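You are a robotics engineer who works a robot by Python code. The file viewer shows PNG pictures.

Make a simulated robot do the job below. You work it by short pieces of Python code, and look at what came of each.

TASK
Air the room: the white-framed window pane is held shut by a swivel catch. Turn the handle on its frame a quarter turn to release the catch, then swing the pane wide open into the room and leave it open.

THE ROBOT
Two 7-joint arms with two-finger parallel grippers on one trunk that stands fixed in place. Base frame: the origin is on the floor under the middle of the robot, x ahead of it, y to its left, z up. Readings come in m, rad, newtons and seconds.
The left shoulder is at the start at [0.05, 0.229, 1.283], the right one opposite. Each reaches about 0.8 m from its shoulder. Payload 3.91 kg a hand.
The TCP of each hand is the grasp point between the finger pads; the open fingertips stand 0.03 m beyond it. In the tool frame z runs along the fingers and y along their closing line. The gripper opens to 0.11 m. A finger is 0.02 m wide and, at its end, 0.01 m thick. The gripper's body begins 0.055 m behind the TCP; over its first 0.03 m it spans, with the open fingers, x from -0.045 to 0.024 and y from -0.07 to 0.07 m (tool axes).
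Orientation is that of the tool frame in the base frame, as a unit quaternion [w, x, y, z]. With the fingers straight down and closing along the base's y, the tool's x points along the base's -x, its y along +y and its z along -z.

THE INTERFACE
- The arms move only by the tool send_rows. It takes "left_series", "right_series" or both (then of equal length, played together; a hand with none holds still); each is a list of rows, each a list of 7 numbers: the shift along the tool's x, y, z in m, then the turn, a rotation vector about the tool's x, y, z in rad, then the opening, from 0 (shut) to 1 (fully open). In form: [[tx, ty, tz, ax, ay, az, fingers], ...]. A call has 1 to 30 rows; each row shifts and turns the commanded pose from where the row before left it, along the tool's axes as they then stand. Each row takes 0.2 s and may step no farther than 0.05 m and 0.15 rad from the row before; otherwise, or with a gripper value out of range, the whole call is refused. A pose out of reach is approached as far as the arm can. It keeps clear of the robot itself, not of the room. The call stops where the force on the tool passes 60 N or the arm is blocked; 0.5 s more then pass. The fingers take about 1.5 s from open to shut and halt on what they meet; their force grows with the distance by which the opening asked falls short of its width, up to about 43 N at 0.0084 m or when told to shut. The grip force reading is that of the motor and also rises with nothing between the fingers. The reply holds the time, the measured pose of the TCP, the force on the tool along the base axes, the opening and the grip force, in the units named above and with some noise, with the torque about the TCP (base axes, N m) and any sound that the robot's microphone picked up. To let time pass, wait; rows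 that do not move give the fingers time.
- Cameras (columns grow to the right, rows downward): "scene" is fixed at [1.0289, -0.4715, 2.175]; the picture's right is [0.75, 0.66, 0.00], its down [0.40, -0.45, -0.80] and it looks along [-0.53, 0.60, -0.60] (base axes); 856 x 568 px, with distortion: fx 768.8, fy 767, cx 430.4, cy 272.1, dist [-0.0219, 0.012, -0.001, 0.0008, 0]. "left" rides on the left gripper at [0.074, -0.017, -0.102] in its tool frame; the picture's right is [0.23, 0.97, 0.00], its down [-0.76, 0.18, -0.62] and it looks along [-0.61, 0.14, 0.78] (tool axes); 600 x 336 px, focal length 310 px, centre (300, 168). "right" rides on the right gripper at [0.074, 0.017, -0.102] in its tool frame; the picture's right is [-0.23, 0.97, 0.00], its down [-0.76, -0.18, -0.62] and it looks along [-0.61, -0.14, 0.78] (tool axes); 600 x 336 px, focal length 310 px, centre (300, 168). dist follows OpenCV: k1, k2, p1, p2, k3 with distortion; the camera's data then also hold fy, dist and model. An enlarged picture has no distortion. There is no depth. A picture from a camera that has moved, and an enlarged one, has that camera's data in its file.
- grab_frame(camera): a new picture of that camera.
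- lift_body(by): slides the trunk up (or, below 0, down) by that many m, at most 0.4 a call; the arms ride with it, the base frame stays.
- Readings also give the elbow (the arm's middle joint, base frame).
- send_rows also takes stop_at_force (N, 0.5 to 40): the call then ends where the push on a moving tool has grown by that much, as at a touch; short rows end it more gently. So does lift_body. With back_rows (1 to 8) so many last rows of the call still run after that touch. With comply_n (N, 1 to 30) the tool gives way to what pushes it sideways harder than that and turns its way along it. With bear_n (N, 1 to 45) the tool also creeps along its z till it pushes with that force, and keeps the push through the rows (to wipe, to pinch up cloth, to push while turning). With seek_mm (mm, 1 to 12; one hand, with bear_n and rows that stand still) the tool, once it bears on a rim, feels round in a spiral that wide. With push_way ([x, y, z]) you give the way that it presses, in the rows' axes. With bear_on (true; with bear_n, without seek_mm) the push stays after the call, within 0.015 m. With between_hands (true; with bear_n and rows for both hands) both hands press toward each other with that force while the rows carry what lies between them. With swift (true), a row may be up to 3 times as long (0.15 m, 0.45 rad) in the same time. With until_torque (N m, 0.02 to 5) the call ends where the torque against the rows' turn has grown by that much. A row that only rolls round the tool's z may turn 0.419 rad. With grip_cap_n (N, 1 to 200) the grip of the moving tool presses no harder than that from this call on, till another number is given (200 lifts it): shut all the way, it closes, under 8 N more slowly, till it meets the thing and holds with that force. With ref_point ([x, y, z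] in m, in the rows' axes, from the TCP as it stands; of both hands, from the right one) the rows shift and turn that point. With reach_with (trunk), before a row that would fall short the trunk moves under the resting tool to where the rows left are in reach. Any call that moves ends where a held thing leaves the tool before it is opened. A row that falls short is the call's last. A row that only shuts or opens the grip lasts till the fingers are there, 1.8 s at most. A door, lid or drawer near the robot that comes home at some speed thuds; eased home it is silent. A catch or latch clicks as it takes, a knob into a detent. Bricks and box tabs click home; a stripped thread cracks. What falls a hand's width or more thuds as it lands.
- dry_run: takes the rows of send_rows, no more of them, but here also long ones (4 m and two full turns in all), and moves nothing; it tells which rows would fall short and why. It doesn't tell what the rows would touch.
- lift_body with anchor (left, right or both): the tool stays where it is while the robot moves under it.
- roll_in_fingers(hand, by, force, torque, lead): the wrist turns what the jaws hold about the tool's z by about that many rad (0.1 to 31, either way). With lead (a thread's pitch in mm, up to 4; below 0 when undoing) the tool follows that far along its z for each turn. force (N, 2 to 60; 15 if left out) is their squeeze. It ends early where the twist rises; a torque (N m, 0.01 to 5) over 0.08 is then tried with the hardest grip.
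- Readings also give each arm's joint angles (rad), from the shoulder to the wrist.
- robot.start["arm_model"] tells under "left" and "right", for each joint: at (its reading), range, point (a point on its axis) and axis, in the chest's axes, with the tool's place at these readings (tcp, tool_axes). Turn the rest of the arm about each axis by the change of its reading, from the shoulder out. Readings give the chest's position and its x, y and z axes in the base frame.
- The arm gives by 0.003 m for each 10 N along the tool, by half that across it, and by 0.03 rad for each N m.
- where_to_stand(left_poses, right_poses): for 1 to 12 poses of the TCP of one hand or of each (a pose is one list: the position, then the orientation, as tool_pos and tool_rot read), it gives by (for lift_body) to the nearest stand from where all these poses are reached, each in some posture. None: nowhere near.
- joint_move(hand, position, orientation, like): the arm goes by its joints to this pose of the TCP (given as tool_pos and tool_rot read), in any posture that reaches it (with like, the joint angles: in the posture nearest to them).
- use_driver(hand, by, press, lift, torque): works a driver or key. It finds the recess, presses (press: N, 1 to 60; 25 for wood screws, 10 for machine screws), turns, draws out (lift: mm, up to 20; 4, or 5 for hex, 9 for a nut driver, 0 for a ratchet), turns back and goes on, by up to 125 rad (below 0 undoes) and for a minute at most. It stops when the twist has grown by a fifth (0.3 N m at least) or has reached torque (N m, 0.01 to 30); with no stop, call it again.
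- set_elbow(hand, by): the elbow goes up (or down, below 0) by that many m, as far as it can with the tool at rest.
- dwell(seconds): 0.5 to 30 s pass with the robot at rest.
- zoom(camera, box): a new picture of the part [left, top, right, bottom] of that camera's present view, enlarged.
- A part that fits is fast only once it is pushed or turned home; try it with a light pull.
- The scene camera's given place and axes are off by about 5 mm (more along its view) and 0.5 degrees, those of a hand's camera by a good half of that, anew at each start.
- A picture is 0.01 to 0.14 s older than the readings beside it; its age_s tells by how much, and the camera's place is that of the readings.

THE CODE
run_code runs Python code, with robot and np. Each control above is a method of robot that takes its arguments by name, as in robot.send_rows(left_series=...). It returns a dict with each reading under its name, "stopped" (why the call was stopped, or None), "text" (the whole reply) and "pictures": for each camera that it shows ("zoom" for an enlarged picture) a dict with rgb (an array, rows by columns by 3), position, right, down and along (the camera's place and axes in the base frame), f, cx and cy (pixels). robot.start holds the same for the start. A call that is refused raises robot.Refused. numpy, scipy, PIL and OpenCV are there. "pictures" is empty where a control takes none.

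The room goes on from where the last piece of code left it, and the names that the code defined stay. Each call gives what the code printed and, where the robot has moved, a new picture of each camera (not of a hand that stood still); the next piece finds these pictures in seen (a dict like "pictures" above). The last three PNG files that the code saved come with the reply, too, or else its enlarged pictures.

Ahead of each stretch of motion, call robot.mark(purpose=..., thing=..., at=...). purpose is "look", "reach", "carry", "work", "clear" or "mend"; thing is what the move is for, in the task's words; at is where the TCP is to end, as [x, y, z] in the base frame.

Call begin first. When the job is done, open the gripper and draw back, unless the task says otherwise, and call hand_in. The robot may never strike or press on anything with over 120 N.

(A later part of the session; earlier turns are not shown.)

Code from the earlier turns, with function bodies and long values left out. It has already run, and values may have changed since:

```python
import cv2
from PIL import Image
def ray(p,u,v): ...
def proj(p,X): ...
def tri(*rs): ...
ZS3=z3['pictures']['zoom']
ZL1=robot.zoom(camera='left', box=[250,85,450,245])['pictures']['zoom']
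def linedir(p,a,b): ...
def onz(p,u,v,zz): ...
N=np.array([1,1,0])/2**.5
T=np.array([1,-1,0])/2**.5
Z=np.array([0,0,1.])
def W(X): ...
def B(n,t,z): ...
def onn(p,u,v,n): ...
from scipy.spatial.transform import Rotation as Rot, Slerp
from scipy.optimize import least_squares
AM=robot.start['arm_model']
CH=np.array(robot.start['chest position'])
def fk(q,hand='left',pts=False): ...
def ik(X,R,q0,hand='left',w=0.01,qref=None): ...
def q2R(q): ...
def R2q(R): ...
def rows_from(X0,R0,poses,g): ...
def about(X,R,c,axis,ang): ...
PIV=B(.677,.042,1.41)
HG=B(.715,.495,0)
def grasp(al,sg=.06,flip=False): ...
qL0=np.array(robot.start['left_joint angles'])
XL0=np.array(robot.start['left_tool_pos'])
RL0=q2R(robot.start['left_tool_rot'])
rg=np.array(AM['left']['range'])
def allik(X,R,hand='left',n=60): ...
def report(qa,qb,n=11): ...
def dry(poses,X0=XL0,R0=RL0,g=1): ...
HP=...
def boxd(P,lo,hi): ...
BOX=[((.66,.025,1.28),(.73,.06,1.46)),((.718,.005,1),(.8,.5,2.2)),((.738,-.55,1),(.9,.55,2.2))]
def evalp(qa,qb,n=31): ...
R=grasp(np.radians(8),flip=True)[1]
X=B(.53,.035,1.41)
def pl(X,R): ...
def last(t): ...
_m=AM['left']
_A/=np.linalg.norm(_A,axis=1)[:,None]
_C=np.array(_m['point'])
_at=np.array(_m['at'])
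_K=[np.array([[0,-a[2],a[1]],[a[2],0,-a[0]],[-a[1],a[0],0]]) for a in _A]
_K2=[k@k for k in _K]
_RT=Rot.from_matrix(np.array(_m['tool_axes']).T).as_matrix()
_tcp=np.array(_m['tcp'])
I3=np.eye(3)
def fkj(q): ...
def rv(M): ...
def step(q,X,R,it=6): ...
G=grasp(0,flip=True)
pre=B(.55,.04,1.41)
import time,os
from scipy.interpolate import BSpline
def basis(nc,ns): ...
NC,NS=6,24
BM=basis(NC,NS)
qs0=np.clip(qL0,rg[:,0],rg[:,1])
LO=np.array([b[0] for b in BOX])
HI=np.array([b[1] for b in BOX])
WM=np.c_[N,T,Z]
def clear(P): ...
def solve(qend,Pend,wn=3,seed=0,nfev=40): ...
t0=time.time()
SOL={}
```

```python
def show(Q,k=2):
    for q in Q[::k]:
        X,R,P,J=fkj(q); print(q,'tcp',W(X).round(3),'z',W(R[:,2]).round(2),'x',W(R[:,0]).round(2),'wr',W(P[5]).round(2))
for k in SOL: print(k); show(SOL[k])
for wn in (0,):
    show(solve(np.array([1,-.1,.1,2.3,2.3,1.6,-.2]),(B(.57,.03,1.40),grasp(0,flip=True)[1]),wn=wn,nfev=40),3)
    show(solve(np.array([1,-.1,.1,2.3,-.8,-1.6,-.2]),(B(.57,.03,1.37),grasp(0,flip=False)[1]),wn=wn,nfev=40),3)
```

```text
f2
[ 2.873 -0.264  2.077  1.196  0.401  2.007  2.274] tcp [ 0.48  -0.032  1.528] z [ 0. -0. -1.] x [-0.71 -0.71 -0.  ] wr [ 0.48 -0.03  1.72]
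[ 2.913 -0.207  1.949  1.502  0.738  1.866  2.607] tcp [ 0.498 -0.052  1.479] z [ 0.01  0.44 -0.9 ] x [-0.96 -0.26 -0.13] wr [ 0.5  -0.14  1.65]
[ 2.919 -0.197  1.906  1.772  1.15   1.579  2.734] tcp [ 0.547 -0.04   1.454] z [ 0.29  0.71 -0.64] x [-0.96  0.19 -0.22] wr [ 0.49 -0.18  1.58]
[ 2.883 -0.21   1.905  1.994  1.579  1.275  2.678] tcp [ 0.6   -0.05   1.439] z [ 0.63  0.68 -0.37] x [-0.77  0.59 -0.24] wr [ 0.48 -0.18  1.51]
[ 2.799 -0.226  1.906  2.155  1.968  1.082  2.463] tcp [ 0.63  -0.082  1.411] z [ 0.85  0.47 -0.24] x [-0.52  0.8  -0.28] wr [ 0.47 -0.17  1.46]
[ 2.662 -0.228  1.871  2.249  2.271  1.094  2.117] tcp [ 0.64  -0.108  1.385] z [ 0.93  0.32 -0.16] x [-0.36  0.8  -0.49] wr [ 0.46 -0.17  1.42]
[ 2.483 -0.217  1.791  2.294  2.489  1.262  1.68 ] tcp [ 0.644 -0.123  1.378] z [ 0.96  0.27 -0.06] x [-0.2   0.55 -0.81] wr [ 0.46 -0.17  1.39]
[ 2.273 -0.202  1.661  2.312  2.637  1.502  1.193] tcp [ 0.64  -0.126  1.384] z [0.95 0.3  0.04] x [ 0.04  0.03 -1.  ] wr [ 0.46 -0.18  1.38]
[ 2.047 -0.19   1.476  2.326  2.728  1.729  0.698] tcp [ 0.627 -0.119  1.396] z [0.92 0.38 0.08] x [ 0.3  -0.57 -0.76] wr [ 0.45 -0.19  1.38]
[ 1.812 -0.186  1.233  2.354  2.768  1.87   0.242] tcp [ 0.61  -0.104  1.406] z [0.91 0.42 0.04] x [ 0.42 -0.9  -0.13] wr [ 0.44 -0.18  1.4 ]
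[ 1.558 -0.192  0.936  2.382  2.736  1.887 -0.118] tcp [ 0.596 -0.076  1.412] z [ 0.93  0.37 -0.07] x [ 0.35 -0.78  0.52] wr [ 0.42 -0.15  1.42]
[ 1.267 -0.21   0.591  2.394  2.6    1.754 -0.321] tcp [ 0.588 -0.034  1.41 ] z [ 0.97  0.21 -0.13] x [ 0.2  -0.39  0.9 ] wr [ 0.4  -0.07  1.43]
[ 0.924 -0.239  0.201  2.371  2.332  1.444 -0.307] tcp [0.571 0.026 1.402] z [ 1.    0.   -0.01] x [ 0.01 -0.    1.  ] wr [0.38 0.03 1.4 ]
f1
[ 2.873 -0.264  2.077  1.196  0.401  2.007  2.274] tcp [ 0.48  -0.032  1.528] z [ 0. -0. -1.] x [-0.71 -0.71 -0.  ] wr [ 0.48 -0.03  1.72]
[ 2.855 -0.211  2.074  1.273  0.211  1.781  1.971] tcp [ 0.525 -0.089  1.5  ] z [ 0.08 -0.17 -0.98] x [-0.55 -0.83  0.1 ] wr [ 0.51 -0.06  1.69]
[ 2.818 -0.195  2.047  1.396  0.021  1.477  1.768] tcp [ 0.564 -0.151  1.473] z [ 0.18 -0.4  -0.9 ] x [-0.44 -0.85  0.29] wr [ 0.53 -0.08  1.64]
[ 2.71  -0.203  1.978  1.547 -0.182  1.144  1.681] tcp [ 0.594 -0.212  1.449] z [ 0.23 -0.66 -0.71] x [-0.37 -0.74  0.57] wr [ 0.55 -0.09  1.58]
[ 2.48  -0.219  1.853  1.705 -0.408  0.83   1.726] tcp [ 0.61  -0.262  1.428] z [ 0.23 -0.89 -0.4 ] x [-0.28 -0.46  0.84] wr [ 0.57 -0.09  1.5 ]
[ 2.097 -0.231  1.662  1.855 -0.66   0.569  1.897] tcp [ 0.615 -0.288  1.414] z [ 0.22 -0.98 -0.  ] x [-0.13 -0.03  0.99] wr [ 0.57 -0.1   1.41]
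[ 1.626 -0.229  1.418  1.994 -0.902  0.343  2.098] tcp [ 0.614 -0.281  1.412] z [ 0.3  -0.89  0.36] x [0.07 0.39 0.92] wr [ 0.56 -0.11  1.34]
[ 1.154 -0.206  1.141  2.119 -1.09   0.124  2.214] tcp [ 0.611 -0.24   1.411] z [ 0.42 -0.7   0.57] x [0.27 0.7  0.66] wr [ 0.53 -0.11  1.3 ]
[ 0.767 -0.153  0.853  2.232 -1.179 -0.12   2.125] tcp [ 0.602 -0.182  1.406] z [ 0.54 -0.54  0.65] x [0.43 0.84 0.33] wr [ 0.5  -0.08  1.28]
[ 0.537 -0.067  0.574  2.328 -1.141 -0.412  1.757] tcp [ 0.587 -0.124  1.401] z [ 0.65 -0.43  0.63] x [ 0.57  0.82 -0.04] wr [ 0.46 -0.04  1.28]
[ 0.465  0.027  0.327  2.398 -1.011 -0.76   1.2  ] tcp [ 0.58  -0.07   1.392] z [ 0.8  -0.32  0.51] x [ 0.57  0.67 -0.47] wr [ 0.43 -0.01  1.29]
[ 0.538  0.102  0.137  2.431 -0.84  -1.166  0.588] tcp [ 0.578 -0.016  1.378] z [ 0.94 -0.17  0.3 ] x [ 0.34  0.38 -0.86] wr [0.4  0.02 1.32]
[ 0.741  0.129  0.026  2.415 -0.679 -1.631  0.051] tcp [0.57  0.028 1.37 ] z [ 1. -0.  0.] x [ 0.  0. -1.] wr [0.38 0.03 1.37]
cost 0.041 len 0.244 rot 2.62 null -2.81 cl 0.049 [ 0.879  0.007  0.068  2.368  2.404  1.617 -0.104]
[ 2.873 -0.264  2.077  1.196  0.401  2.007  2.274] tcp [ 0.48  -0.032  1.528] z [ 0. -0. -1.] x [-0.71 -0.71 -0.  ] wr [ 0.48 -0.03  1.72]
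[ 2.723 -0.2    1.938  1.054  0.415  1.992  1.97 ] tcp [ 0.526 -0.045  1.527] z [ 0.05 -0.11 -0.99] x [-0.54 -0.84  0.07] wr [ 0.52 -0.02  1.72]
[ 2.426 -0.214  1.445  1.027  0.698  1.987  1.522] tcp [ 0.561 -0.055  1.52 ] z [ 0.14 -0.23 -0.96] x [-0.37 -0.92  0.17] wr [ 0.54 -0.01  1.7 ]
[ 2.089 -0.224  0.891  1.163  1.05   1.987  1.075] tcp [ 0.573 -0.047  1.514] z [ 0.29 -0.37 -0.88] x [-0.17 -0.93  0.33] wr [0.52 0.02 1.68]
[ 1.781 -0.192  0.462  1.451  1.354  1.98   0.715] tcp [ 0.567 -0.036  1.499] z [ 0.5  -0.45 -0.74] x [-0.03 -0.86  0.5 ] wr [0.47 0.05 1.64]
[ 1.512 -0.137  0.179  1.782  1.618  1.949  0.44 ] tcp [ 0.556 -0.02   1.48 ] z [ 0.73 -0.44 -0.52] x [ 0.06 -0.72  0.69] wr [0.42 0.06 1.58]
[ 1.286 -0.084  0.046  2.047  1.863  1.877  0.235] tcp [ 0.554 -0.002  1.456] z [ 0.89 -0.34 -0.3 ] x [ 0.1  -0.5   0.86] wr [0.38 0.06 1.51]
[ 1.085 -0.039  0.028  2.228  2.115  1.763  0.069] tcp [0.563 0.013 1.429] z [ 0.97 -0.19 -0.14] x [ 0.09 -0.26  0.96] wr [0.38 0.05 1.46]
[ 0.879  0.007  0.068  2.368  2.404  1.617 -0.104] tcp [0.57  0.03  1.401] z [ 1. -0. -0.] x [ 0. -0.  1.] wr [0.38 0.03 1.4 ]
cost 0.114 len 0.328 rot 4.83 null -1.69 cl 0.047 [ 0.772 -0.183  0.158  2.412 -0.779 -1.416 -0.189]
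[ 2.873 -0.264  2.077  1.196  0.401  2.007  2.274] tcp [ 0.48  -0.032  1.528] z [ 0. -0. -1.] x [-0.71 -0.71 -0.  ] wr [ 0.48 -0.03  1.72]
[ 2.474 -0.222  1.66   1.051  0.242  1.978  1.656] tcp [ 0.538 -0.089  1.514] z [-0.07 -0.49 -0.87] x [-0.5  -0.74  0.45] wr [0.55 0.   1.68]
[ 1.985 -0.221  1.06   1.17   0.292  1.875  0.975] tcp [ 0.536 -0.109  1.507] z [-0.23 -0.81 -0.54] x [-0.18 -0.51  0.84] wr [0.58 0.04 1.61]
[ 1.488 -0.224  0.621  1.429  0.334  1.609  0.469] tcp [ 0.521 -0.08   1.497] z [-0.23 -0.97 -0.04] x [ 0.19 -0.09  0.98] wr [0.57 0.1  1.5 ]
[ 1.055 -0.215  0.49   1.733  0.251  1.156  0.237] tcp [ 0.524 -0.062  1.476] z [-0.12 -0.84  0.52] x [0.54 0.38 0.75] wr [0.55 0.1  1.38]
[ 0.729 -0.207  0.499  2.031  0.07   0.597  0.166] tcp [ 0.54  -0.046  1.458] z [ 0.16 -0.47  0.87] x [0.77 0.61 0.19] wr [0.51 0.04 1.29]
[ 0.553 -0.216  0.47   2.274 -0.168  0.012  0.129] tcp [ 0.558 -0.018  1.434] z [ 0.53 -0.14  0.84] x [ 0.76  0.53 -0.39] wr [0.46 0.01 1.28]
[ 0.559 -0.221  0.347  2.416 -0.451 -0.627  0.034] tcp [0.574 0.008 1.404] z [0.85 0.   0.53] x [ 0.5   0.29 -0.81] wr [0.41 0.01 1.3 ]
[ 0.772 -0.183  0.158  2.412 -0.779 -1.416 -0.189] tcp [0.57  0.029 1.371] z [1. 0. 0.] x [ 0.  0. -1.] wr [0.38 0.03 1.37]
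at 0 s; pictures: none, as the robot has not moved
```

```python
for key,fl in (('f1',False),('f2',True)):
  for al in ((0,15,25) if not fl else (0,)):
    G=grasp(np.radians(al),flip=fl)
    tail=[G]+[about(*G,PIV,N,-np.radians(a)) for a in (45,90)]
    tail+=[about(*tail[-1],HG,Z,np.radians(a)) for a in (10,20,25,30,35,40,45)]
    P=[fkj(q)[:2] for q in SOL[key][2::2]]
    print(key,al,dry(P+tail))
    q=qs0.copy(); prev=(XL0,RL0)
    for i,p in enumerate(P+tail):
        sl=Slerp([0,1],Rot.from_matrix([prev[1],p[1]]))
        for s in (.25,.5,.75,1): q,e1,e2,PP=step(q,prev[0]+(p[0]-prev[0])*s,sl(s).as_matrix())
        prev=p
        if i>=11: print('  ',i+1,q,round(e1,3),round(e2,3),PP[3])
```

```text
f1 0 left hand would fall short: row 22 (row 22: joint 2, 6 at its end (1 is at the shoulder); short by 0.027 m and 0.07 rad; no clear posture reaches the last pose from here; it does with the tool turned by [0.262, 0.0, 0.0] rad about the base axes; with reach_with the robot looks for a place from which the rows are in reach)
   12 [ 0.74   0.197 -0.002  2.415 -0.651 -1.675  0.106] 0.0 0.0 [0.27  0.291 1.072]
   13 [ 0.717  0.268  0.133  2.088 -0.517 -1.359  0.245] 0.0 0.0 [0.261 0.315 1.071]
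   14 [ 0.852 -0.041  0.21   1.981 -0.719 -1.207  0.853] 0.0 0.0 [0.296 0.222 1.094]
   15 [ 1.048 -0.258  0.346  1.889 -0.854 -1.096  1.462] 0.0 0.0 [0.321 0.158 1.149]
   16 [ 0.98  -0.401  0.177  1.946 -1.253 -1.156  1.64 ] 0.0 0.0 [0.299 0.112 1.14 ]
   17 [ 0.937 -0.401 -0.077  1.88  -1.556 -1.391  1.841] 0.0 0.0 [0.291 0.108 1.131]
   18 [ 0.95  -0.401 -0.181  1.802 -1.675 -1.525  1.912] 0.0 0.0 [0.293 0.106 1.134]
   19 [ 0.984 -0.401 -0.271  1.697 -1.766 -1.67   1.968] 0.0 0.0 [0.297 0.104 1.143]
   20 [ 1.042 -0.401 -0.35   1.563 -1.826 -1.824  2.013] 0.0 0.0 [0.304 0.103 1.157]
   21 [ 1.124 -0.401 -0.425  1.398 -1.849 -1.988  2.053] 0.0 0.0 [0.313 0.101 1.178]
   22 [ 1.138 -0.401 -0.394  1.343 -1.911 -2.007  2.072] 0.039 0.011 [0.314 0.102 1.182]
f1 15 every row is in reach
   12 [ 0.74   0.197 -0.002  2.415 -0.651 -1.675  0.106] 0.0 0.0 [0.27  0.291 1.072]
   13 [ 0.896  0.217  0.159  2.015 -0.497 -1.652  0.112] 0.0 0.0 [0.298 0.3   1.11 ]
   14 [ 0.973 -0.051  0.318  1.996 -0.49  -1.445  0.638] 0.0 0.0 [0.317 0.221 1.125]
   15 [ 1.089 -0.267  0.486  1.979 -0.468 -1.184  1.147] 0.0 0.0 [0.325 0.157 1.159]
   16 [ 0.982 -0.4    0.254  2.091 -0.866 -1.188  1.352] 0.0 0.0 [0.3   0.114 1.14 ]
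   17 [ 0.897 -0.401 -0.059  2.064 -1.249 -1.34   1.631] 0.0 0.0 [0.285 0.108 1.121]
   18 [ 0.892 -0.401 -0.189  2.    -1.411 -1.445  1.742] 0.0 0.0 [0.284 0.105 1.12 ]
   19 [ 0.914 -0.401 -0.298  1.904 -1.542 -1.568  1.835] 0.0 0.0 [0.286 0.104 1.126]
   20 [ 0.961 -0.401 -0.39   1.779 -1.636 -1.706  1.912] 0.0 0.0 [0.292 0.102 1.137]
   21 [ 1.033 -0.401 -0.471  1.624 -1.688 -1.858  1.979] 0.0 0.0 [0.301 0.101 1.154]
   22 [ 1.124 -0.401 -0.539  1.45  -1.695 -2.007  2.043] 0.004 0.001 [0.311 0.099 1.177]
f1 25 every row is in reach
   12 [ 0.74   0.197 -0.002  2.415 -0.651 -1.675  0.106] 0.0 0.0 [0.27  0.291 1.072]
   13 [ 1.013  0.195  0.18   1.932 -0.513 -1.821  0.051] 0.0 0.0 [0.318 0.294 1.14 ]
   14 [ 1.076 -0.066  0.411  1.967 -0.401 -1.604  0.516] 0.0 0.0 [0.332 0.218 1.152]
   15 [ 1.16  -0.284  0.623  1.998 -0.257 -1.291  0.942] 0.0 0.0 [0.332 0.154 1.178]
   16 [ 1.014 -0.401  0.345  2.156 -0.613 -1.262  1.168] 0.0 0.0 [0.305 0.115 1.147]
   17 [ 0.891 -0.401 -0.013  2.167 -1.019 -1.346  1.481] 0.0 0.0 [0.285 0.109 1.12 ]
   18 [ 0.871 -0.401 -0.164  2.117 -1.21  -1.422  1.615] 0.0 0.0 [0.28  0.106 1.115]
   19 [ 0.879 -0.401 -0.293  2.031 -1.37  -1.521  1.731] 0.0 0.0 [0.28  0.104 1.118]
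   20 [ 0.915 -0.401 -0.398  1.914 -1.491 -1.64   1.831] 0.0 0.0 [0.285 0.102 1.126]
   21 [ 0.979 -0.401 -0.486  1.768 -1.567 -1.778  1.918] 0.0 0.0 [0.294 0.1   1.141]
   22 [ 1.071 -0.401 -0.566  1.592 -1.592 -1.933  2.001] 0.0 0.0 [0.305 0.099 1.163]
f2 0 left hand would fall short: row 22 (row 22: joint 2, 6 at its end (1 is at the shoulder); short by 0.028 m and 0.07 rad; no clear posture reaches the last pose from here; it does with the tool turned by [0.262, 0.0, 0.0] rad about the base axes; with reach_with the robot looks for a place from which the rows are in reach)
   12 [ 0.967 -0.401  0.29   2.371  2.291  1.316 -0.425] 0.0 0.0 [0.298 0.114 1.136]
   13 [ 0.883 -0.262  0.485  2.088  2.493  1.037 -0.266] 0.0 0.0 [0.295 0.159 1.105]
   14 [ 0.989 -0.399  0.507  1.982  2.332  0.932  0.529] 0.0 0.0 [0.302 0.119 1.139]
   15 [ 1.114 -0.401  0.486  1.889  2.238  0.972  1.343] 0.0 0.0 [0.317 0.118 1.172]
   16 [ 0.98  -0.401  0.176  1.946  1.889  1.156  1.64 ] 0.0 0.0 [0.299 0.112 1.14 ]
   17 [ 0.938 -0.401 -0.077  1.879  1.586  1.391  1.841] 0.0 0.0 [0.292 0.108 1.131]
   18 [ 0.95  -0.401 -0.181  1.802  1.467  1.526  1.912] 0.0 0.0 [0.293 0.106 1.134]
   19 [ 0.985 -0.401 -0.271  1.696  1.376  1.67   1.968] 0.0 0.0 [0.297 0.104 1.143]
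   20 [ 1.042 -0.401 -0.35   1.562  1.315  1.824  2.013] 0.0 0.0 [0.304 0.103 1.157]
   21 [ 1.125 -0.401 -0.425  1.397  1.293  1.988  2.054] 0.0 0.0 [0.313 0.101 1.178]
   22 [ 1.139 -0.401 -0.394  1.343  1.231  2.007  2.072] 0.039 0.011 [0.314 0.102 1.182]
at 0 s; pictures: scene
```

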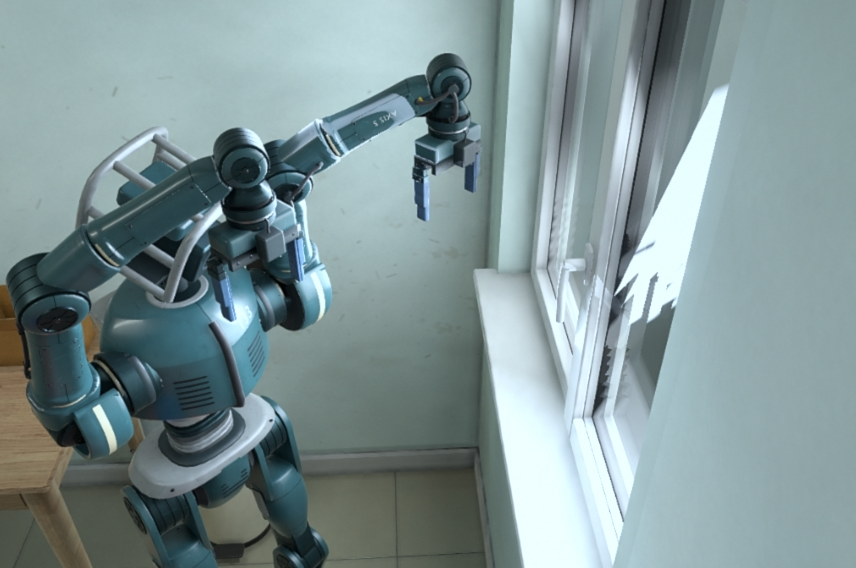

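```python
def um(th): return -np.sin(th)*N-np.cos(th)*T, -np.cos(th)*N+np.sin(th)*T
def sashc(P,th):
    u,m=um(th); D=P-HG; return np.c_[D@u,D@m,P[:,2]]
SB=np.array([[[0,-.075,1.],[.487,-.005,2.2]],[[.33,-.005,1.395],[.468,.05,1.425]]])
def sd(Q,Bx):
    d=np.maximum(Bx[:,0]-Q[:,None],Q[:,None]-Bx[:,1]); return (np.linalg.norm(np.maximum(d,0),axis=2)+np.minimum(d.max(2),0)).min(1)
WB=np.array([[[.738,-.55,.9],[.9,.55,2.2]],[[.58,-.56,.9],[.8,.56,.99]]])
RB=np.array([[[.19,-.075,1.49],[.34,.075,1.8]],[[-.1,-.17,.9],[.17,.17,1.7]]])
def hp(gap): return np.array([[x,y,z_] for x in(-.01,.01) for y in(-gap/2-.012,gap/2+.012) for z_ in(.03,0,-.03)]+[[x,y,z_] for x in(-.045,.024) for y in(-.07,0,.07) for z_ in (-.055,-.085,-.12)]+[[.1,y,z_] for y in(-.045,.01) for z_ in(-.08,-.13)])
def plan(qa,qend,Pend,th,gap=.03,mar=.025,wn=3,nfev=30,wr=.4,wR=3):
    H=hp(gap)
    x0=np.array([qa+(qend-qa)*s for s in np.linspace(0,1,NC)[1:]]); x0[:-1,3]=2.4
    lo=np.tile(rg[:,0]+.03,NC-1);hi=np.tile(rg[:,1]-.05,NC-1)
    def ev(x):
        Q=BM@np.vstack([qa,x.reshape(-1,7)]); F=[fkj(q) for q in Q]
        X=np.array([f[0] for f in F]); dR=np.array([rv(F[i+1][1]@F[i][1].T) for i in range(NS)])
        nv=np.linalg.svd(np.array([f[3] for f in F]))[2][:,-1]
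        for i in range(1,NS+1):
            if nv[i]@nv[i-1]<0: nv[i]*=-1
        nul=((nv[1:]+nv[:-1])/2*np.diff(Q,axis=0)).sum(1)
        cl=[]
        for f in F:
            p=f[0]+H@f[1].T; w=f[2][5:6]
            cl.append([sd(sashc(p,th),SB).min()-mar,sd(sashc(w,th),SB)[0]-.06-mar,sd(p@WM,WB).min()-.04,sd(w@WM,WB)[0]-.1,sd(p,RB).min()-.03,sd(w,RB)[0]-.08])
        return Q,F,X,dR,nul,np.array(cl)
    def f(x):
        Q,F,X,dR,nul,cl=ev(x)
        return np.r_[np.diff(X,axis=0).ravel()*3,dR.ravel()*wr,np.diff(Q,axis=0).ravel()*.1,wn*nul,10*np.minimum(cl[1:],0).ravel(),
                     20*(X[-1]-Pend[0]),wR*rv(F[-1][1]@Pend[1].T)]
    s=least_squares(f,np.clip(x0.ravel(),lo+1e-4,hi-1e-4),bounds=(lo,hi),max_nfev=nfev)
    Q,F,X,dR,nul,cl=ev(s.x)
    print('cost %.3f len %.3f rot %.2f null %.2f'%(s.cost,np.linalg.norm(np.diff(X,axis=0),axis=1).sum(),np.linalg.norm(dR,axis=1).sum(),nul.sum()),cl.min(0))
    return Q
def pushpose(th,gam,zz,gapw=0.,r_=.455,flip=False,pitch=0):
    u,m=um(th); zt=-u*np.cos(gam)+m*np.sin(gam); y=Z if flip else -Z; x=np.cross(y,zt)
    zt=zt*np.cos(pitch)+Z*np.sin(pitch); R=np.c_[x,np.cross(zt,x),zt]
    return HG+u*r_+m*(-.075-.01*np.cos(gam)-gapw)+Z*zz-.03*zt,R
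d2r=np.radians
for fl in (False,True):
  for al,th in ((0,22),(0,28),(0,35),(15,28)):
    if fl and al: continue
    G=about(*about(*grasp(d2r(al),flip=fl),PIV,N,-np.pi/2),HG,Z,d2r(th))
    qa=np.array([.95,-.4,-.18,1.8,1.467,1.52,1.91]) if fl else np.array([.95,-.4,-.18,1.8,-1.675,-1.52,1.91])
    qa=step(qa,*G,it=20)[0]; qa=step(qa,G[0]-.06*G[1][:,2],G[1],it=20)[0]
    Pe=pushpose(d2r(th),d2r(30),1.38,.03,flip=fl,pitch=d2r(15))
    qe=ik(*Pe,np.array([.8,.5,.3,2.,-2.,1.5,-1.5]) if fl else np.array([.8,.5,.3,2.,1.2,-1.5,1.]))[0]
    print(fl,al,th,qe)
    Q=plan(qa,qe,Pe,d2r(th)); SOL[(fl,al,th)]=Q
    if th==28: show(Q,4)
```

```text
False 0 22 [ 0.861  0.545  0.762  1.436  1.72  -1.73   0.889]
cost 0.353 len 0.427 rot 2.30 null -0.00 [-0.051  0.054 -0.007 -0.025  0.027  0.01 ]
False 0 28 [ 0.729  0.445  0.808  1.779  1.668 -1.632  1.041]
cost 1.773 len 0.603 rot 4.45 null -0.06 [-0.057 -0.007  0.045  0.028  0.004  0.017]
[ 1.001 -0.401 -0.416  1.682 -1.751 -1.805  1.946] tcp [0.444 0.194 1.41 ] z [ 0.88 -0.47 -0.  ] x [0.47 0.88 0.  ] wr [0.28 0.28 1.41]
[ 0.694 -0.18  -0.351  2.285 -0.919 -1.312  1.911] tcp [0.48  0.186 1.399] z [0.93 0.27 0.24] x [-0.31  0.94  0.16] wr [0.3  0.13 1.35]
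[ 0.856  0.045  0.173  2.284 -0.382 -1.146  1.935] tcp [0.592 0.061 1.465] z [0.91 0.2  0.37] x [-0.36  0.84  0.42] wr [0.42 0.02 1.39]
[ 0.93   0.019  0.534  2.243  0.478 -1.21   2.157] tcp [0.595 0.062 1.475] z [0.65 0.6  0.47] x [-0.65  0.12  0.75] wr [ 0.47 -0.05  1.39]
[ 0.905 -0.073  0.782  2.218  1.294 -1.307  2.294] tcp [0.522 0.05  1.471] z [0.13 0.7  0.7 ] x [-0.47 -0.58  0.66] wr [ 0.5  -0.08  1.34]
[ 0.875  0.024  1.014  2.117  1.608 -1.338  1.993] tcp [ 0.547 -0.03   1.445] z [0.08 0.6  0.8 ] x [-0.66 -0.57  0.49] wr [ 0.53 -0.14  1.29]
[ 0.8    0.385  0.855  1.777  1.602 -1.72   1.048] tcp [0.603 0.01  1.373] z [-0.04  0.96  0.26] x [-1.   -0.04  0.  ] wr [ 0.61 -0.17  1.32]
False 0 35 [ 0.623  0.337  0.812  2.117  1.547 -1.54   1.199]
cost 0.125 len 0.542 rot 2.46 null -0.01 [-0.013  0.058  0.112  0.11  -0.002 -0.009]
False 15 28 [ 0.729  0.445  0.808  1.779  1.668 -1.632  1.041]
cost 0.252 len 0.481 rot 2.33 null 0.01 [-0.04   0.029  0.044  0.027  0.002  0.   ]
[ 0.91  -0.401 -0.451  1.949 -1.565 -1.702  1.797] tcp [0.438 0.179 1.41 ] z [ 0.97 -0.22 -0.  ] x [0.22 0.97 0.  ] wr [0.25 0.22 1.41]
[ 0.684 -0.214 -0.368  2.368 -0.584 -1.278  1.72 ] tcp [0.431 0.224 1.411] z [0.77 0.58 0.27] x [-0.61  0.79  0.05] wr [0.29 0.11 1.36]
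[ 0.689 -0.019 -0.168  2.434  0.079 -1.303  1.591] tcp [0.431 0.226 1.4  ] z [0.5  0.83 0.23] x [-0.85  0.53 -0.07] wr [0.34 0.07 1.35]
[ 0.721  0.071  0.084  2.44   0.608 -1.506  1.606] tcp [0.434 0.2   1.381] z [0.28 0.96 0.08] x [-0.96  0.28  0.02] wr [0.38 0.02 1.36]
[ 0.807  0.109  0.362  2.442  1.061 -1.674  1.688] tcp [0.421 0.145 1.4  ] z [0.06 0.99 0.11] x [-0.99  0.05  0.12] wr [ 0.41 -0.04  1.38]
[ 0.955  0.177  0.645  2.356  1.424 -1.696  1.639] tcp [0.428 0.065 1.453] z [-0.08  0.95  0.3 ] x [-1.   -0.1   0.02] wr [ 0.44 -0.12  1.4 ]
[ 0.869  0.341  0.899  1.77   1.532 -1.805  1.04 ] tcp [0.605 0.009 1.373] z [-0.03  0.97  0.26] x [-1.   -0.03 -0.  ] wr [ 0.61 -0.17  1.32]
True 0 22 [ 0.72   0.684  0.63   1.435 -1.216  1.549  0.842]
cost 0.345 len 0.454 rot 4.69 null 0.04 [-0.009 -0.001 -0.047 -0.009  0.034  0.01 ]
True 0 28 [ 0.605  0.556  0.737  1.779 -1.348  1.473  1.015]
cost 0.195 len 0.715 rot 4.33 null 0.01 [-0.007 -0.003 -0.006  0.032 -0.004  0.017]
[ 1.001 -0.401 -0.416  1.682  1.391  1.805  1.945] tcp [0.444 0.194 1.41 ] z [ 0.88 -0.47 -0.  ] x [-0.47 -0.88 -0.  ] wr [0.28 0.28 1.41]
[ 0.881 -0.168 -0.424  2.136  0.995  1.719  1.518] tcp [0.398 0.012 1.412] z [ 0.56 -0.82  0.11] x [-0.83 -0.56  0.04] wr [0.29 0.17 1.39]
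[ 0.983  0.078 -0.05   2.252  0.668  1.673  1.381] tcp [ 0.355 -0.127  1.405] z [-0.14 -0.98 -0.12] x [-0.99  0.13  0.06] wr [0.38 0.06 1.43]
[0.928 0.295 0.277 2.169 0.293 1.69  1.312] tcp [ 0.321 -0.142  1.398] z [-0.78 -0.62 -0.12] x [-0.62  0.72  0.3 ] wr [ 0.47 -0.02  1.42]
[ 0.729  0.477  0.564  1.997 -0.131  1.735  1.258] tcp [ 0.363 -0.1    1.4  ] z [-0.99  0.05  0.14] x [0.1  0.94 0.33] wr [ 0.55 -0.11  1.37]
[ 0.518  0.612  0.828  1.838 -0.606  1.714  1.188] tcp [ 0.466 -0.075  1.383] z [-0.65  0.7   0.3 ] x [0.75 0.66 0.1 ] wr [ 0.59 -0.21  1.33]
[ 0.504  0.643  0.698  1.792 -1.25   1.353  0.991] tcp [0.6   0.01  1.372] z [-0.03  0.97  0.26] x [ 1.    0.03 -0.  ] wr [ 0.61 -0.17  1.32]
True 0 35 [ 0.683  0.284  0.84   2.117 -1.637  1.62   1.195]
cost 0.232 len 0.729 rot 4.45 null 0.04 [-0.015 -0.004  0.06   0.11  -0.007 -0.003]
at 0 s; pictures: none, as the robot has not moved
```

```python
def solve2(Q0,Pend,wp=3,wr=.3,nfev=60,q2lo=-.34):
    x0=np.linalg.lstsq(BM[:,1:],Q0-BM[:,:1]*qs0,rcond=None)[0]
    lo=np.tile(rg[:,0]+.03,NC-1);hi=np.tile(rg[:,1]-.04,NC-1)
    def ev(x):
        Q=BM@np.vstack([qs0,x.reshape(-1,7)]); F=[fkj(q) for q in Q]
        X=np.array([f[0] for f in F]); dR=np.array([rv(F[i+1][1]@F[i][1].T) for i in range(NS)])
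        nv=np.linalg.svd(np.array([f[3] for f in F]))[2][:,-1]
        for i in range(1,NS+1):
            if nv[i]@nv[i-1]<0: nv[i]*=-1
        nul=((nv[1:]+nv[:-1])/2*np.diff(Q,axis=0)).sum(1)
        cl=np.array([min(clear(f[0]+HP@f[1].T).min(),clear(f[2][5:6])[0]-.065) for f in F])
        return Q,F,X,dR,nul,cl
    def f(x):
        Q,F,X,dR,nul,cl=ev(x); lim=np.interp(Q[1:,0],[1.6,2.5],[q2lo,-.24])
        return np.r_[np.diff(X,axis=0).ravel()*wp,dR.ravel()*wr,np.diff(Q,axis=0).ravel()*.05,5*nul,8*np.minimum(cl-.055,0),5*np.minimum(Q[1:,1]-lim,0),
                     20*(X[-1]-Pend[0]),3*rv(F[-1][1]@Pend[1].T),2*max(0,Q[-1,2]-.4)]
    s=least_squares(f,np.clip(x0.ravel(),lo+1e-4,hi-1e-4),bounds=(lo,hi),max_nfev=nfev)
    Q,F,X,dR,nul,cl=ev(s.x)
    print('cost %.3f len %.3f rot %.2f null %.2f cl %.3f'%(s.cost,np.linalg.norm(np.diff(X,axis=0),axis=1).sum(),np.linalg.norm(dR,axis=1).sum(),nul.sum(),cl.min()),Q[-1])
    return Q
G=grasp(0)
tail=[G]+[about(*G,PIV,N,-np.radians(a)) for a in (45,90)]
tail+=[about(*tail[-1],HG,Z,np.radians(a)) for a in (12,24,35)]
for i,(al,q2lo) in enumerate([(-10,-.25),(-10,-.34)]):
    Q=solve2(SOL['f1'],(B(.575,.03,1.345),grasp(d2r(al))[1]),q2lo=q2lo); SOL['a%d'%i]=Q; show(Q,3)
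    print(dry([fkj(q)[:2] for q in Q[1:]]+tail))
```

```text
cost 0.141 len 0.625 rot 5.26 null -0.02 cl 0.053 [ 0.496  0.15   0.04   2.439 -0.714 -1.313  0.221]
[ 2.873 -0.264  2.077  1.196  0.401  2.007  2.274] tcp [ 0.48  -0.032  1.528] z [ 0. -0. -1.] x [-0.71 -0.71 -0.  ] wr [ 0.48 -0.03  1.72]
[ 2.892 -0.218  2.059  1.365  0.209  1.601  1.917] tcp [ 0.542 -0.111  1.491] z [ 0.2  -0.17 -0.97] x [-0.53 -0.85  0.03] wr [ 0.5  -0.08  1.67]
[ 2.749 -0.221  1.96   1.517 -0.037  1.193  1.809] tcp [ 0.59  -0.194  1.459] z [ 0.28 -0.55 -0.79] x [-0.52 -0.78  0.35] wr [ 0.54 -0.09  1.61]
[ 2.33  -0.241  1.749  1.713 -0.378  0.798  1.949] tcp [ 0.611 -0.264  1.43 ] z [ 0.19 -0.94 -0.29] x [-0.49 -0.35  0.8 ] wr [ 0.57 -0.09  1.49]
[ 1.659 -0.25   1.425  1.964 -0.786  0.428  2.224] tcp [ 0.609 -0.272  1.42 ] z [ 0.24 -0.9   0.36] x [-0.19  0.32  0.93] wr [ 0.56 -0.1   1.35]
[ 0.968 -0.229  1.034  2.195 -1.125  0.085  2.34 ] tcp [ 0.598 -0.209  1.408] z [ 0.46 -0.61  0.64] x [0.2  0.78 0.6 ] wr [ 0.51 -0.09  1.29]
[ 0.498 -0.156  0.632  2.333 -1.255 -0.236  2.017] tcp [ 0.58  -0.118  1.387] z [ 0.63 -0.38  0.68] x [0.48 0.87 0.05] wr [ 0.46 -0.05  1.26]
[ 0.34  -0.027  0.278  2.391 -1.119 -0.643  1.251] tcp [ 0.573 -0.038  1.365] z [ 0.8  -0.24  0.55] x [ 0.56  0.62 -0.55] wr [0.42 0.01 1.26]
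[ 0.496  0.15   0.04   2.439 -0.714 -1.313  0.221] tcp [0.575 0.03  1.345] z [0.98 0.   0.18] x [ 0.18  0.   -0.98] wr [0.39 0.03 1.31]
every row is in reach
cost 0.136 len 0.599 rot 5.26 null -0.02 cl 0.053 [ 0.506 -0.     0.101  2.438 -0.728 -1.211  0.099]
[ 2.873 -0.264  2.077  1.196  0.401  2.007  2.274] tcp [ 0.48  -0.032  1.528] z [ 0. -0. -1.] x [-0.71 -0.71 -0.  ] wr [ 0.48 -0.03  1.72]
[ 2.87  -0.178  2.061  1.307  0.226  1.667  1.949] tcp [ 0.546 -0.106  1.491] z [ 0.15 -0.14 -0.98] x [-0.55 -0.83  0.03] wr [ 0.52 -0.08  1.68]
[ 2.722 -0.202  1.975  1.47  -0.015  1.269  1.841] tcp [ 0.592 -0.18   1.454] z [ 0.24 -0.53 -0.81] x [-0.53 -0.77  0.35] wr [ 0.55 -0.08  1.61]
[ 2.329 -0.262  1.779  1.701 -0.361  0.849  1.971] tcp [ 0.611 -0.247  1.426] z [ 0.18 -0.93 -0.31] x [-0.51 -0.36  0.79] wr [ 0.58 -0.07  1.48]
[ 1.712 -0.309  1.465  1.977 -0.784  0.445  2.235] tcp [ 0.609 -0.257  1.416] z [ 0.27 -0.91  0.32] x [-0.22  0.26  0.94] wr [ 0.56 -0.08  1.36]
[ 1.07  -0.333  1.08   2.216 -1.15   0.092  2.343] tcp [ 0.594 -0.202  1.4  ] z [ 0.49 -0.66  0.57] x [0.17 0.71 0.68] wr [ 0.5  -0.08  1.29]
[ 0.609 -0.326  0.674  2.338 -1.324 -0.188  2.009] tcp [ 0.577 -0.113  1.38 ] z [ 0.65 -0.45  0.61] x [0.48 0.87 0.13] wr [ 0.45 -0.03  1.26]
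[ 0.418 -0.24   0.319  2.378 -1.206 -0.539  1.212] tcp [ 0.57  -0.034  1.362] z [ 0.81 -0.29  0.51] x [ 0.56  0.65 -0.52] wr [0.42 0.02 1.26]
[ 0.506 -0.     0.101  2.438 -0.728 -1.211  0.099] tcp [0.575 0.03  1.345] z [ 0.98 -0.    0.18] x [ 0.18  0.   -0.98] wr [0.39 0.03 1.31]
every row is in reach
at 0 s; pictures: scene
```

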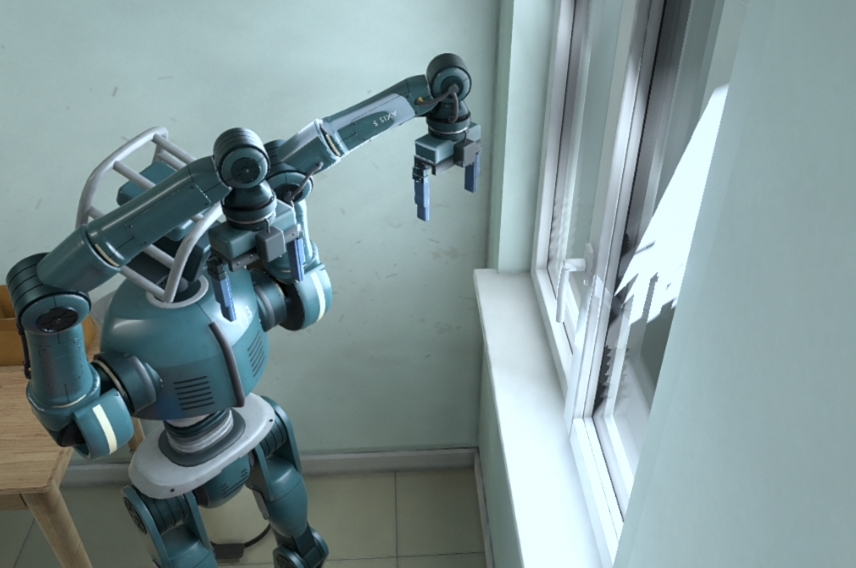

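```python
def resample(P,dx=.035,da=.146):
    c=np.r_[0,np.cumsum([max(np.linalg.norm(b[0]-a[0])/dx,np.linalg.norm(rv(b[1]@a[1].T))/da) for a,b in zip(P[:-1],P[1:])])]
    n=int(np.ceil(c[-1])); s=np.linspace(0,c[-1],n+1)[1:]
    sl=Slerp(c,Rot.from_matrix([p[1] for p in P])); X=np.array([p[0] for p in P])
    return [(np.array([np.interp(v,c,X[:,k]) for k in range(3)]),sl(v).as_matrix()) for v in s]
def dense(Q,n=240):
    C=np.linalg.lstsq(BM,Q,rcond=None)[0]; return [fkj(q)[:2] for q in basis(NC,n)@C]
def cur(r,h='left'): return np.array(r[h+'_tool_pos']),q2R(r[h+'_tool_rot'])
P=dense(SOL['a0']); P[0]=(XL0,RL0); P=resample(P); print(len(P))
rows=rows_from(XL0,RL0,P,np.interp(np.arange(len(P)),[0,15],[1,.6]))
q=qs0.copy(); QM=[]
for p in P: q=step(q,*p)[0]; QM.append(q)
k=len(P)-20
print(robot.dry_run(left_series=rows[:30])['text'])
robot.mark(purpose='reach',thing='handle on the window frame',at=[float(v) for v in grasp(0)[0]])
r=robot.send_rows(left_series=rows[:k]); print(r['text']); print(QM[k-1],P[k-1][0]); picA=r['pictures']
dr=robot.dry_run(left_series=rows[k:])['text']; print(dr)
if r['stopped'] is None and 'every row' in dr and np.linalg.norm(cur(r)[0]-P[k-1][0])<.01:
    r=robot.send_rows(left_series=rows[k:]); print(r['text']); print(QM[-1],P[-1][0]); CMD=P[-1]
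```

```text
37
every row is in reach
time: 3.8
left_tool_pos: [0.2391, 0.6205, 1.4197]
left_tool_rot: [0.703, -0.269, -0.486, -0.444]
left_wrist_force: [0.2, 0.5, -0.5]
left_wrist_torque: [0.01, 0.02, 0.01]
left_finger_gap: 0.0661
left_gripper_force: 0.0
left_joint angles: [1.525, -0.232, 1.316, 1.983, -0.565, 0.339, 2.035]
left_elbow: [0.3572, 0.1802, 1.2765]
right_tool_pos: [0.2884, 0.0012, 1.5277]
right_tool_rot: [0.0, 0.0, 1.0, 0.001]
right_wrist_force: [-0.1, 0.3, -0.2]
right_wrist_torque: [0.01, 0.01, -0.04]
right_finger_gap: 0.1098
right_gripper_force: 0.1
right_joint angles: [2.798, 0.065, -1.861, 1.059, -0.386, 2.009, -2.051]
right_elbow: [0.1583, -0.2317, 1.5733]
left joints allow a turn about the tool's z of: [5.585, -2.443]
trunk travel left (down, up): [-0.503, 0.0]
chest position: [0.0002, 0.0012, 1.2834]
chest axes: [[1.0, 0.0, -0.0001], [0.0, 1.0, -0.0001], [0.0001, 0.0001, 1.0]]
[ 1.627 -0.252  1.413  1.98  -0.835  0.414  2.257] [0.239 0.621 1.42 ]
every row is in reach
time: 8.2
left_tool_pos: [0.4264, 0.3842, 1.345]
left_tool_rot: [0.707, -0.247, 0.594, 0.293]
left_wrist_force: [0.0, 0.0, -0.2]
left_wrist_torque: [0.03, 0.01, -0.04]
left_finger_gap: 0.0661
left_gripper_force: 0.2
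left_joint angles: [0.503, 0.091, 0.066, 2.443, -0.721, -1.283, 0.166]
left_elbow: [0.2168, 0.2569, 1.0204]
right_tool_pos: [0.2883, 0.0011, 1.5277]
right_tool_rot: [0.0, 0.0, 1.0, 0.001]
right_wrist_force: [0.0, 0.1, -0.2]
right_wrist_torque: [0.01, 0.0, 0.04]
right_finger_gap: 0.1098
right_gripper_force: 0.1
right_joint angles: [2.798, 0.063, -1.861, 1.058, -0.386, 2.011, -2.051]
right_elbow: [0.1607, -0.2293, 1.5758]
left joints allow a turn about the tool's z of: [4.189, -1.222]
trunk travel left (down, up): [-0.503, 0.0]
chest position: [0.0001, 0.0011, 1.2831]
chest axes: [[1.0, 0.0, 0.0], [0.0, 1.0, 0.0], [0.0, 0.0, 1.0]]
[ 0.495  0.168  0.033  2.439 -0.711 -1.325  0.235] [0.427 0.386 1.345]
at 8 s; pictures: scene, left
```

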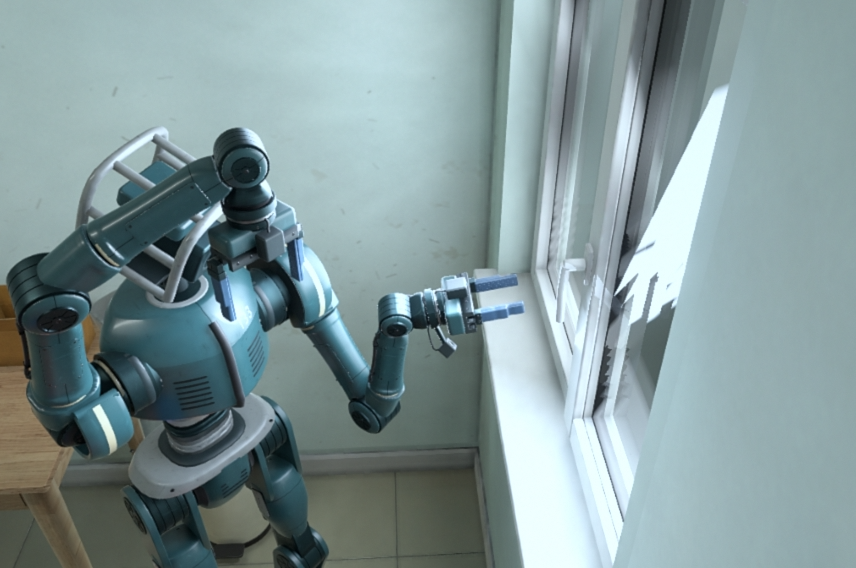

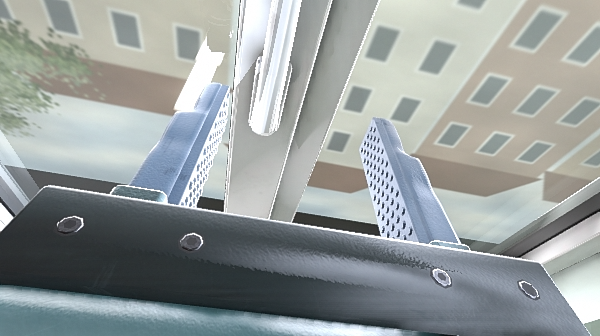

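```python
L1=seen['left'];S1=seen['scene']
ZL5=robot.zoom(camera='left', box=[140,0,420,157])['pictures']['zoom']
ZL6=robot.zoom(camera='left', box=[190,50,360,145])['pictures']['zoom']
ZS4=robot.zoom(camera='scene', box=[465,232,615,332])['pictures']['zoom']
def sv(p,name,k=2,pts=[]):
    im=cv2.resize(p['rgb'],None,fx=k,fy=k,interpolation=cv2.INTER_CUBIC).copy()
    for X in pts:
        u,v=proj(p,X); cv2.circle(im,(int(round(u*k)),int(round(v*k))),3,(255,0,0),-1)
    Image.fromarray(im).save(name)
X,R=cur(r)
tips=[X+R@[x,y,.03] for x in(-.01,.01) for y in(-.033,.033)]
sv(ZL5,'a.png',2,[PIV]+tips);sv(ZL6,'b.png',2,[PIV]+tips);sv(ZS4,'c.png',1.5,[PIV]+tips)
```

```text
at 8 s; pictures: a.png, b.png, c.png
```

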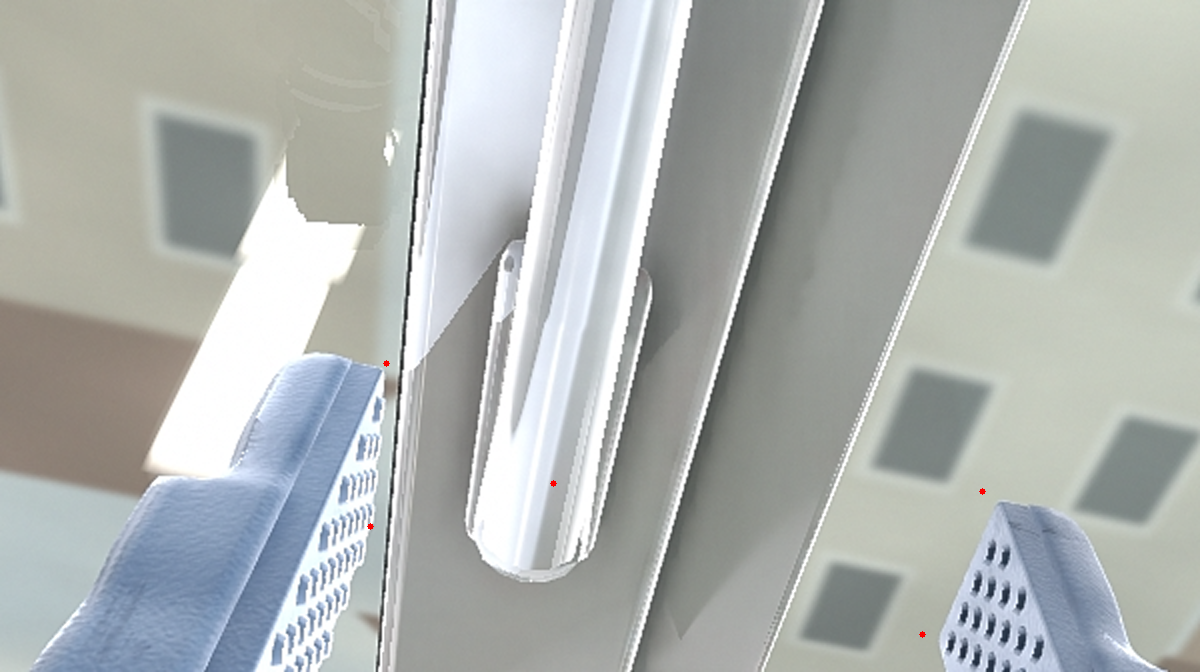

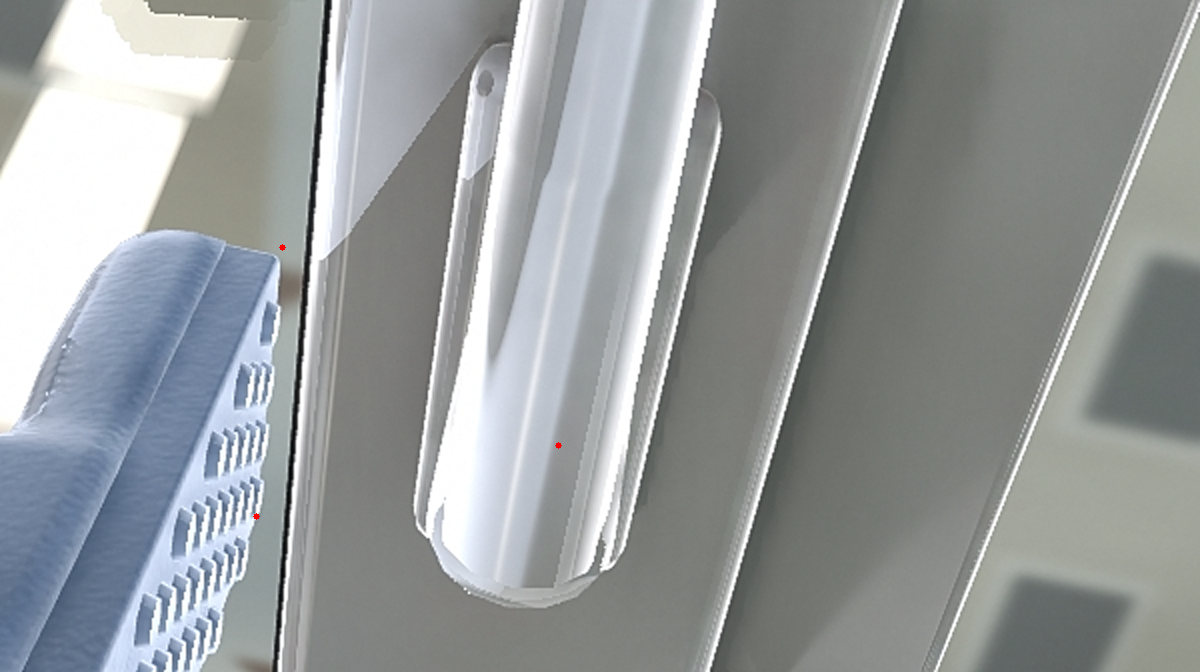

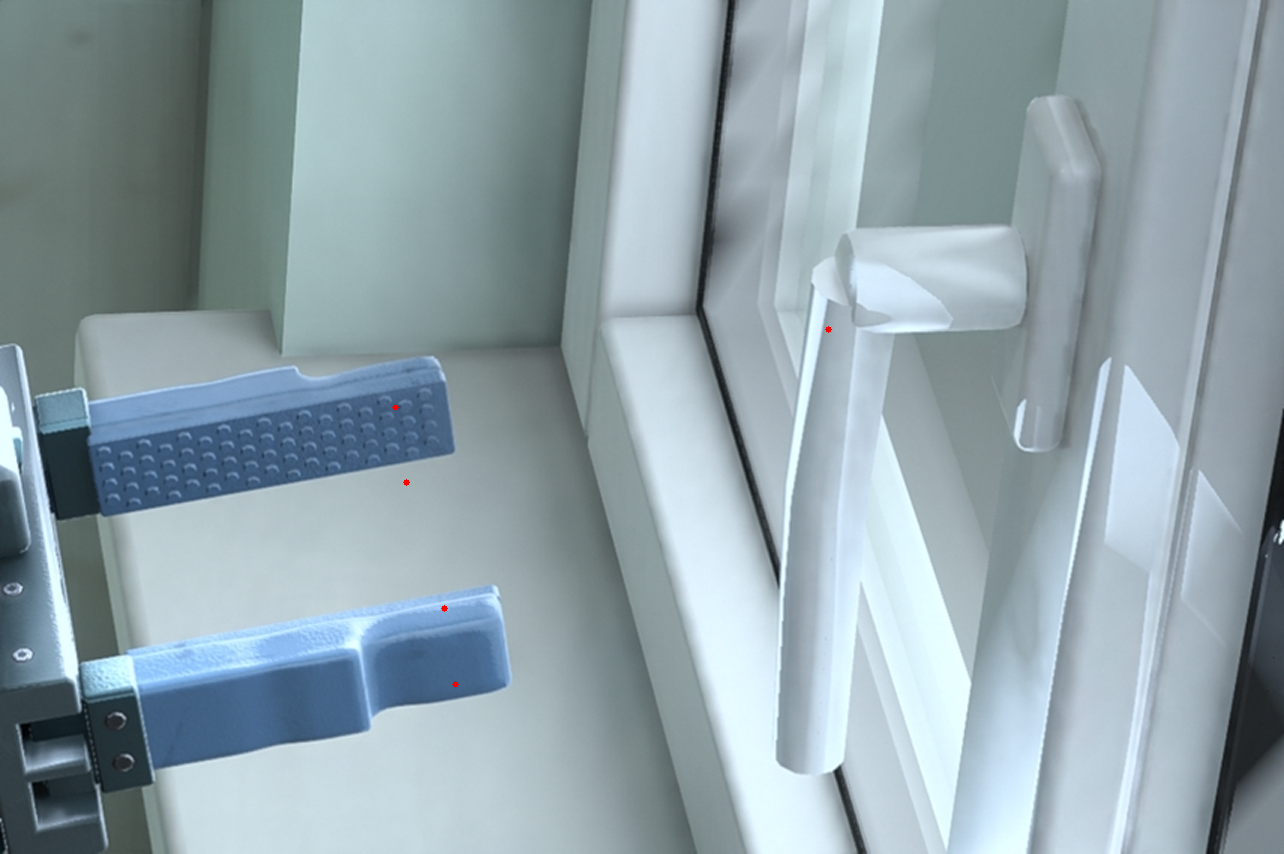

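```python
def corr_rot(p,Xs,uvs):
    a=np.array([ray(p,*uv)[1] for uv in uvs]).mean(0); b=np.array([(X-p['position'])/np.linalg.norm(X-p['position']) for X in Xs]).mean(0)
    return Rot.from_rotvec(np.cross(a/np.linalg.norm(a),b/np.linalg.norm(b))).as_matrix()
CS=corr_rot(ZS4,[tips[1],tips[3]],[(445/1.5,378/1.5),(455/1.5,453/1.5)])
def cs(p): 
    p=dict(p)
    for k in('right','down','along'): p[k]=CS@p[k]
    return p
Zc=cs(ZS4)
print([proj(Zc,t)*1.5 for t in tips])
Xp,e=tri(ray(Zc,848/1.5,281/1.5),ray(ZL6,(522-10)/2,(537-14)/2)); print('neck front',W(Xp),e)
Xp,e=tri(ray(Zc,848/1.5,281/1.5),ray(ZL6,(522)/2,(537)/2)); print('neck front raw',W(Xp),e)
Xt,e=tri(ray(Zc,810/1.5,758/1.5),ray(ZL1,253,187)); print('tip',W(Xt),e)
def ont(p,u,v,t):
    o,d=ray(p,u,v); return o+d*(t-o@T)/(d@T)
for nm,uv in [('neck front',(848,281)),('neck base',(1018,277)),('neck top',(930,228)),('neck bot',(945,330)),('lever mid front',(785,510)),('lever mid back',(868,510)),('tip',(810,758)),('plate top front',(1044,135)),('plate bottom front',(1008,415)),('plate top back',(1086,132))]:
    print(nm,W(ont(Zc,uv[0]/1.5,uv[1]/1.5,.043)))
print('stile bl',W(tri(ray(cs(ZS3),273,291),ray(ZL1,280,31))[0]),tri(ray(cs(ZS3),273,291),ray(ZL1,280,31))[1])
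print('stile br',W(tri(ray(cs(ZS3),283,326),ray(ZL1,229,58))[0]))
for nm,uv,n in [('stile edge',(822,0),.725),('stile edge',(635,670),.725),('stile in',(432,0),.73),('stile in',(388,670),.73),('lever l',(563,0),.675),('lever r',(692,0),.675),('lever l',(505,370),.675),('lever r',(615,390),.675)]:
    print(nm,W(onn(ZL5,uv[0]/2,uv[1]/2,n)))
print(linedir(cs(ZS3),(108,20),(199,565)),linedir(cs(ZS3),(324,290),(381,478)))
```

```text
[array([493.538, 578.32 ]), array([444.691, 377.813]), array([504.031, 654.398]), array([455.205, 452.699])]
neck front [0.67  0.045 1.417] [0.00042083115943654007, 0.0004208311594364944]
neck front raw [0.669 0.044 1.417] [0.0004947902083525525, 0.0004947902083522488]
tip [0.675 0.042 1.292] [3.5215247540929636e-05, 3.521524754103167e-05]
neck front [0.67  0.043 1.416]
neck base [0.704 0.043 1.415]
neck top [0.685 0.043 1.428]
neck bot [0.691 0.043 1.403]
lever mid front [0.663 0.043 1.359]
lever mid back [0.68  0.043 1.358]
tip [0.675 0.043 1.293]
plate top front [0.705 0.043 1.449]
plate bottom front [0.706 0.043 1.381]
plate top back [0.713 0.043 1.449]
stile bl [0.72  0.014 1.007] [0.0026834083570074947, 0.002683408357007684]
stile br [0.717 0.072 1.016]
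stile edge [0.725 0.013 1.336]
stile edge [0.725 0.011 1.504]
stile in [0.73  0.077 1.354]
stile in [0.73  0.074 1.526]
lever l [0.675 0.053 1.328]
lever r [0.675 0.036 1.324]
lever l [0.675 0.053 1.387]
lever r [0.675 0.035 1.386]
(array([-0.706,  0.708,  0.   ]), np.float64(134.9336787660277)) (array([-0.71 ,  0.704,  0.   ]), np.float64(135.22043333125265))
at 8 s; pictures: none, as the robot has not moved
```

```python
PIV=B(.668,.0445,1.416)
G=grasp(0,sg=.065)
sl=Slerp([0,1],Rot.from_matrix([CMD[1],G[1]]))
P=[]
for s,s2 in zip((.22,.47,.72,.92,1),(.45,.82,1,1,1)):
    d=G[0]-CMD[0]; dn=(d@N)*N
    P.append((CMD[0]+dn*s+(d-dn)*s2,sl(s2).as_matrix()))
robot.mark(purpose='reach',thing='handle on the window frame',at=[float(v) for v in G[0]])
r=robot.send_rows(left_series=rows_from(*CMD,P+[G],[.6,.55,.48,.42,.38,0])); print(r['text']); CMD=G
print(W(cur(r)[0]),rv(cur(r)[1]@G[1].T))
```

```text
time: 10.3
left_tool_pos: [0.5032, 0.4412, 1.3511]
left_tool_rot: [0.652, -0.273, 0.654, 0.271]
left_wrist_force: [1.1, 0.9, 0.8]
left_wrist_torque: [-0.03, 0.03, 0.05]
left_finger_gap: 0.0168
left_gripper_force: 43.3
left_joint angles: [0.738, 0.129, 0.192, 2.112, -0.583, -1.316, 0.126]
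left_elbow: [0.2714, 0.2746, 1.0714]
right_tool_pos: [0.2884, 0.001, 1.5276]
right_tool_rot: [0.0, 0.0, 1.0, 0.001]
right_wrist_force: [0.2, -0.2, 0.8]
right_wrist_torque: [0.03, -0.01, 0.02]
right_finger_gap: 0.1098
right_gripper_force: 0.0
right_joint angles: [2.798, 0.063, -1.861, 1.058, -0.386, 2.011, -2.051]
right_elbow: [0.1607, -0.2293, 1.5758]
left joints allow a turn about the tool's z of: [4.189, -1.396]
trunk travel left (down, up): [-0.503, 0.0]
chest position: [0.0002, 0.001, 1.2831]
chest axes: [[1.0, 0.0, -0.0001], [0.0, 1.0, 0.0001], [0.0001, -0.0001, 1.0]]
[0.668 0.044 1.351] [-0.004  0.002  0.004]
at 10 s; pictures: scene, left
```

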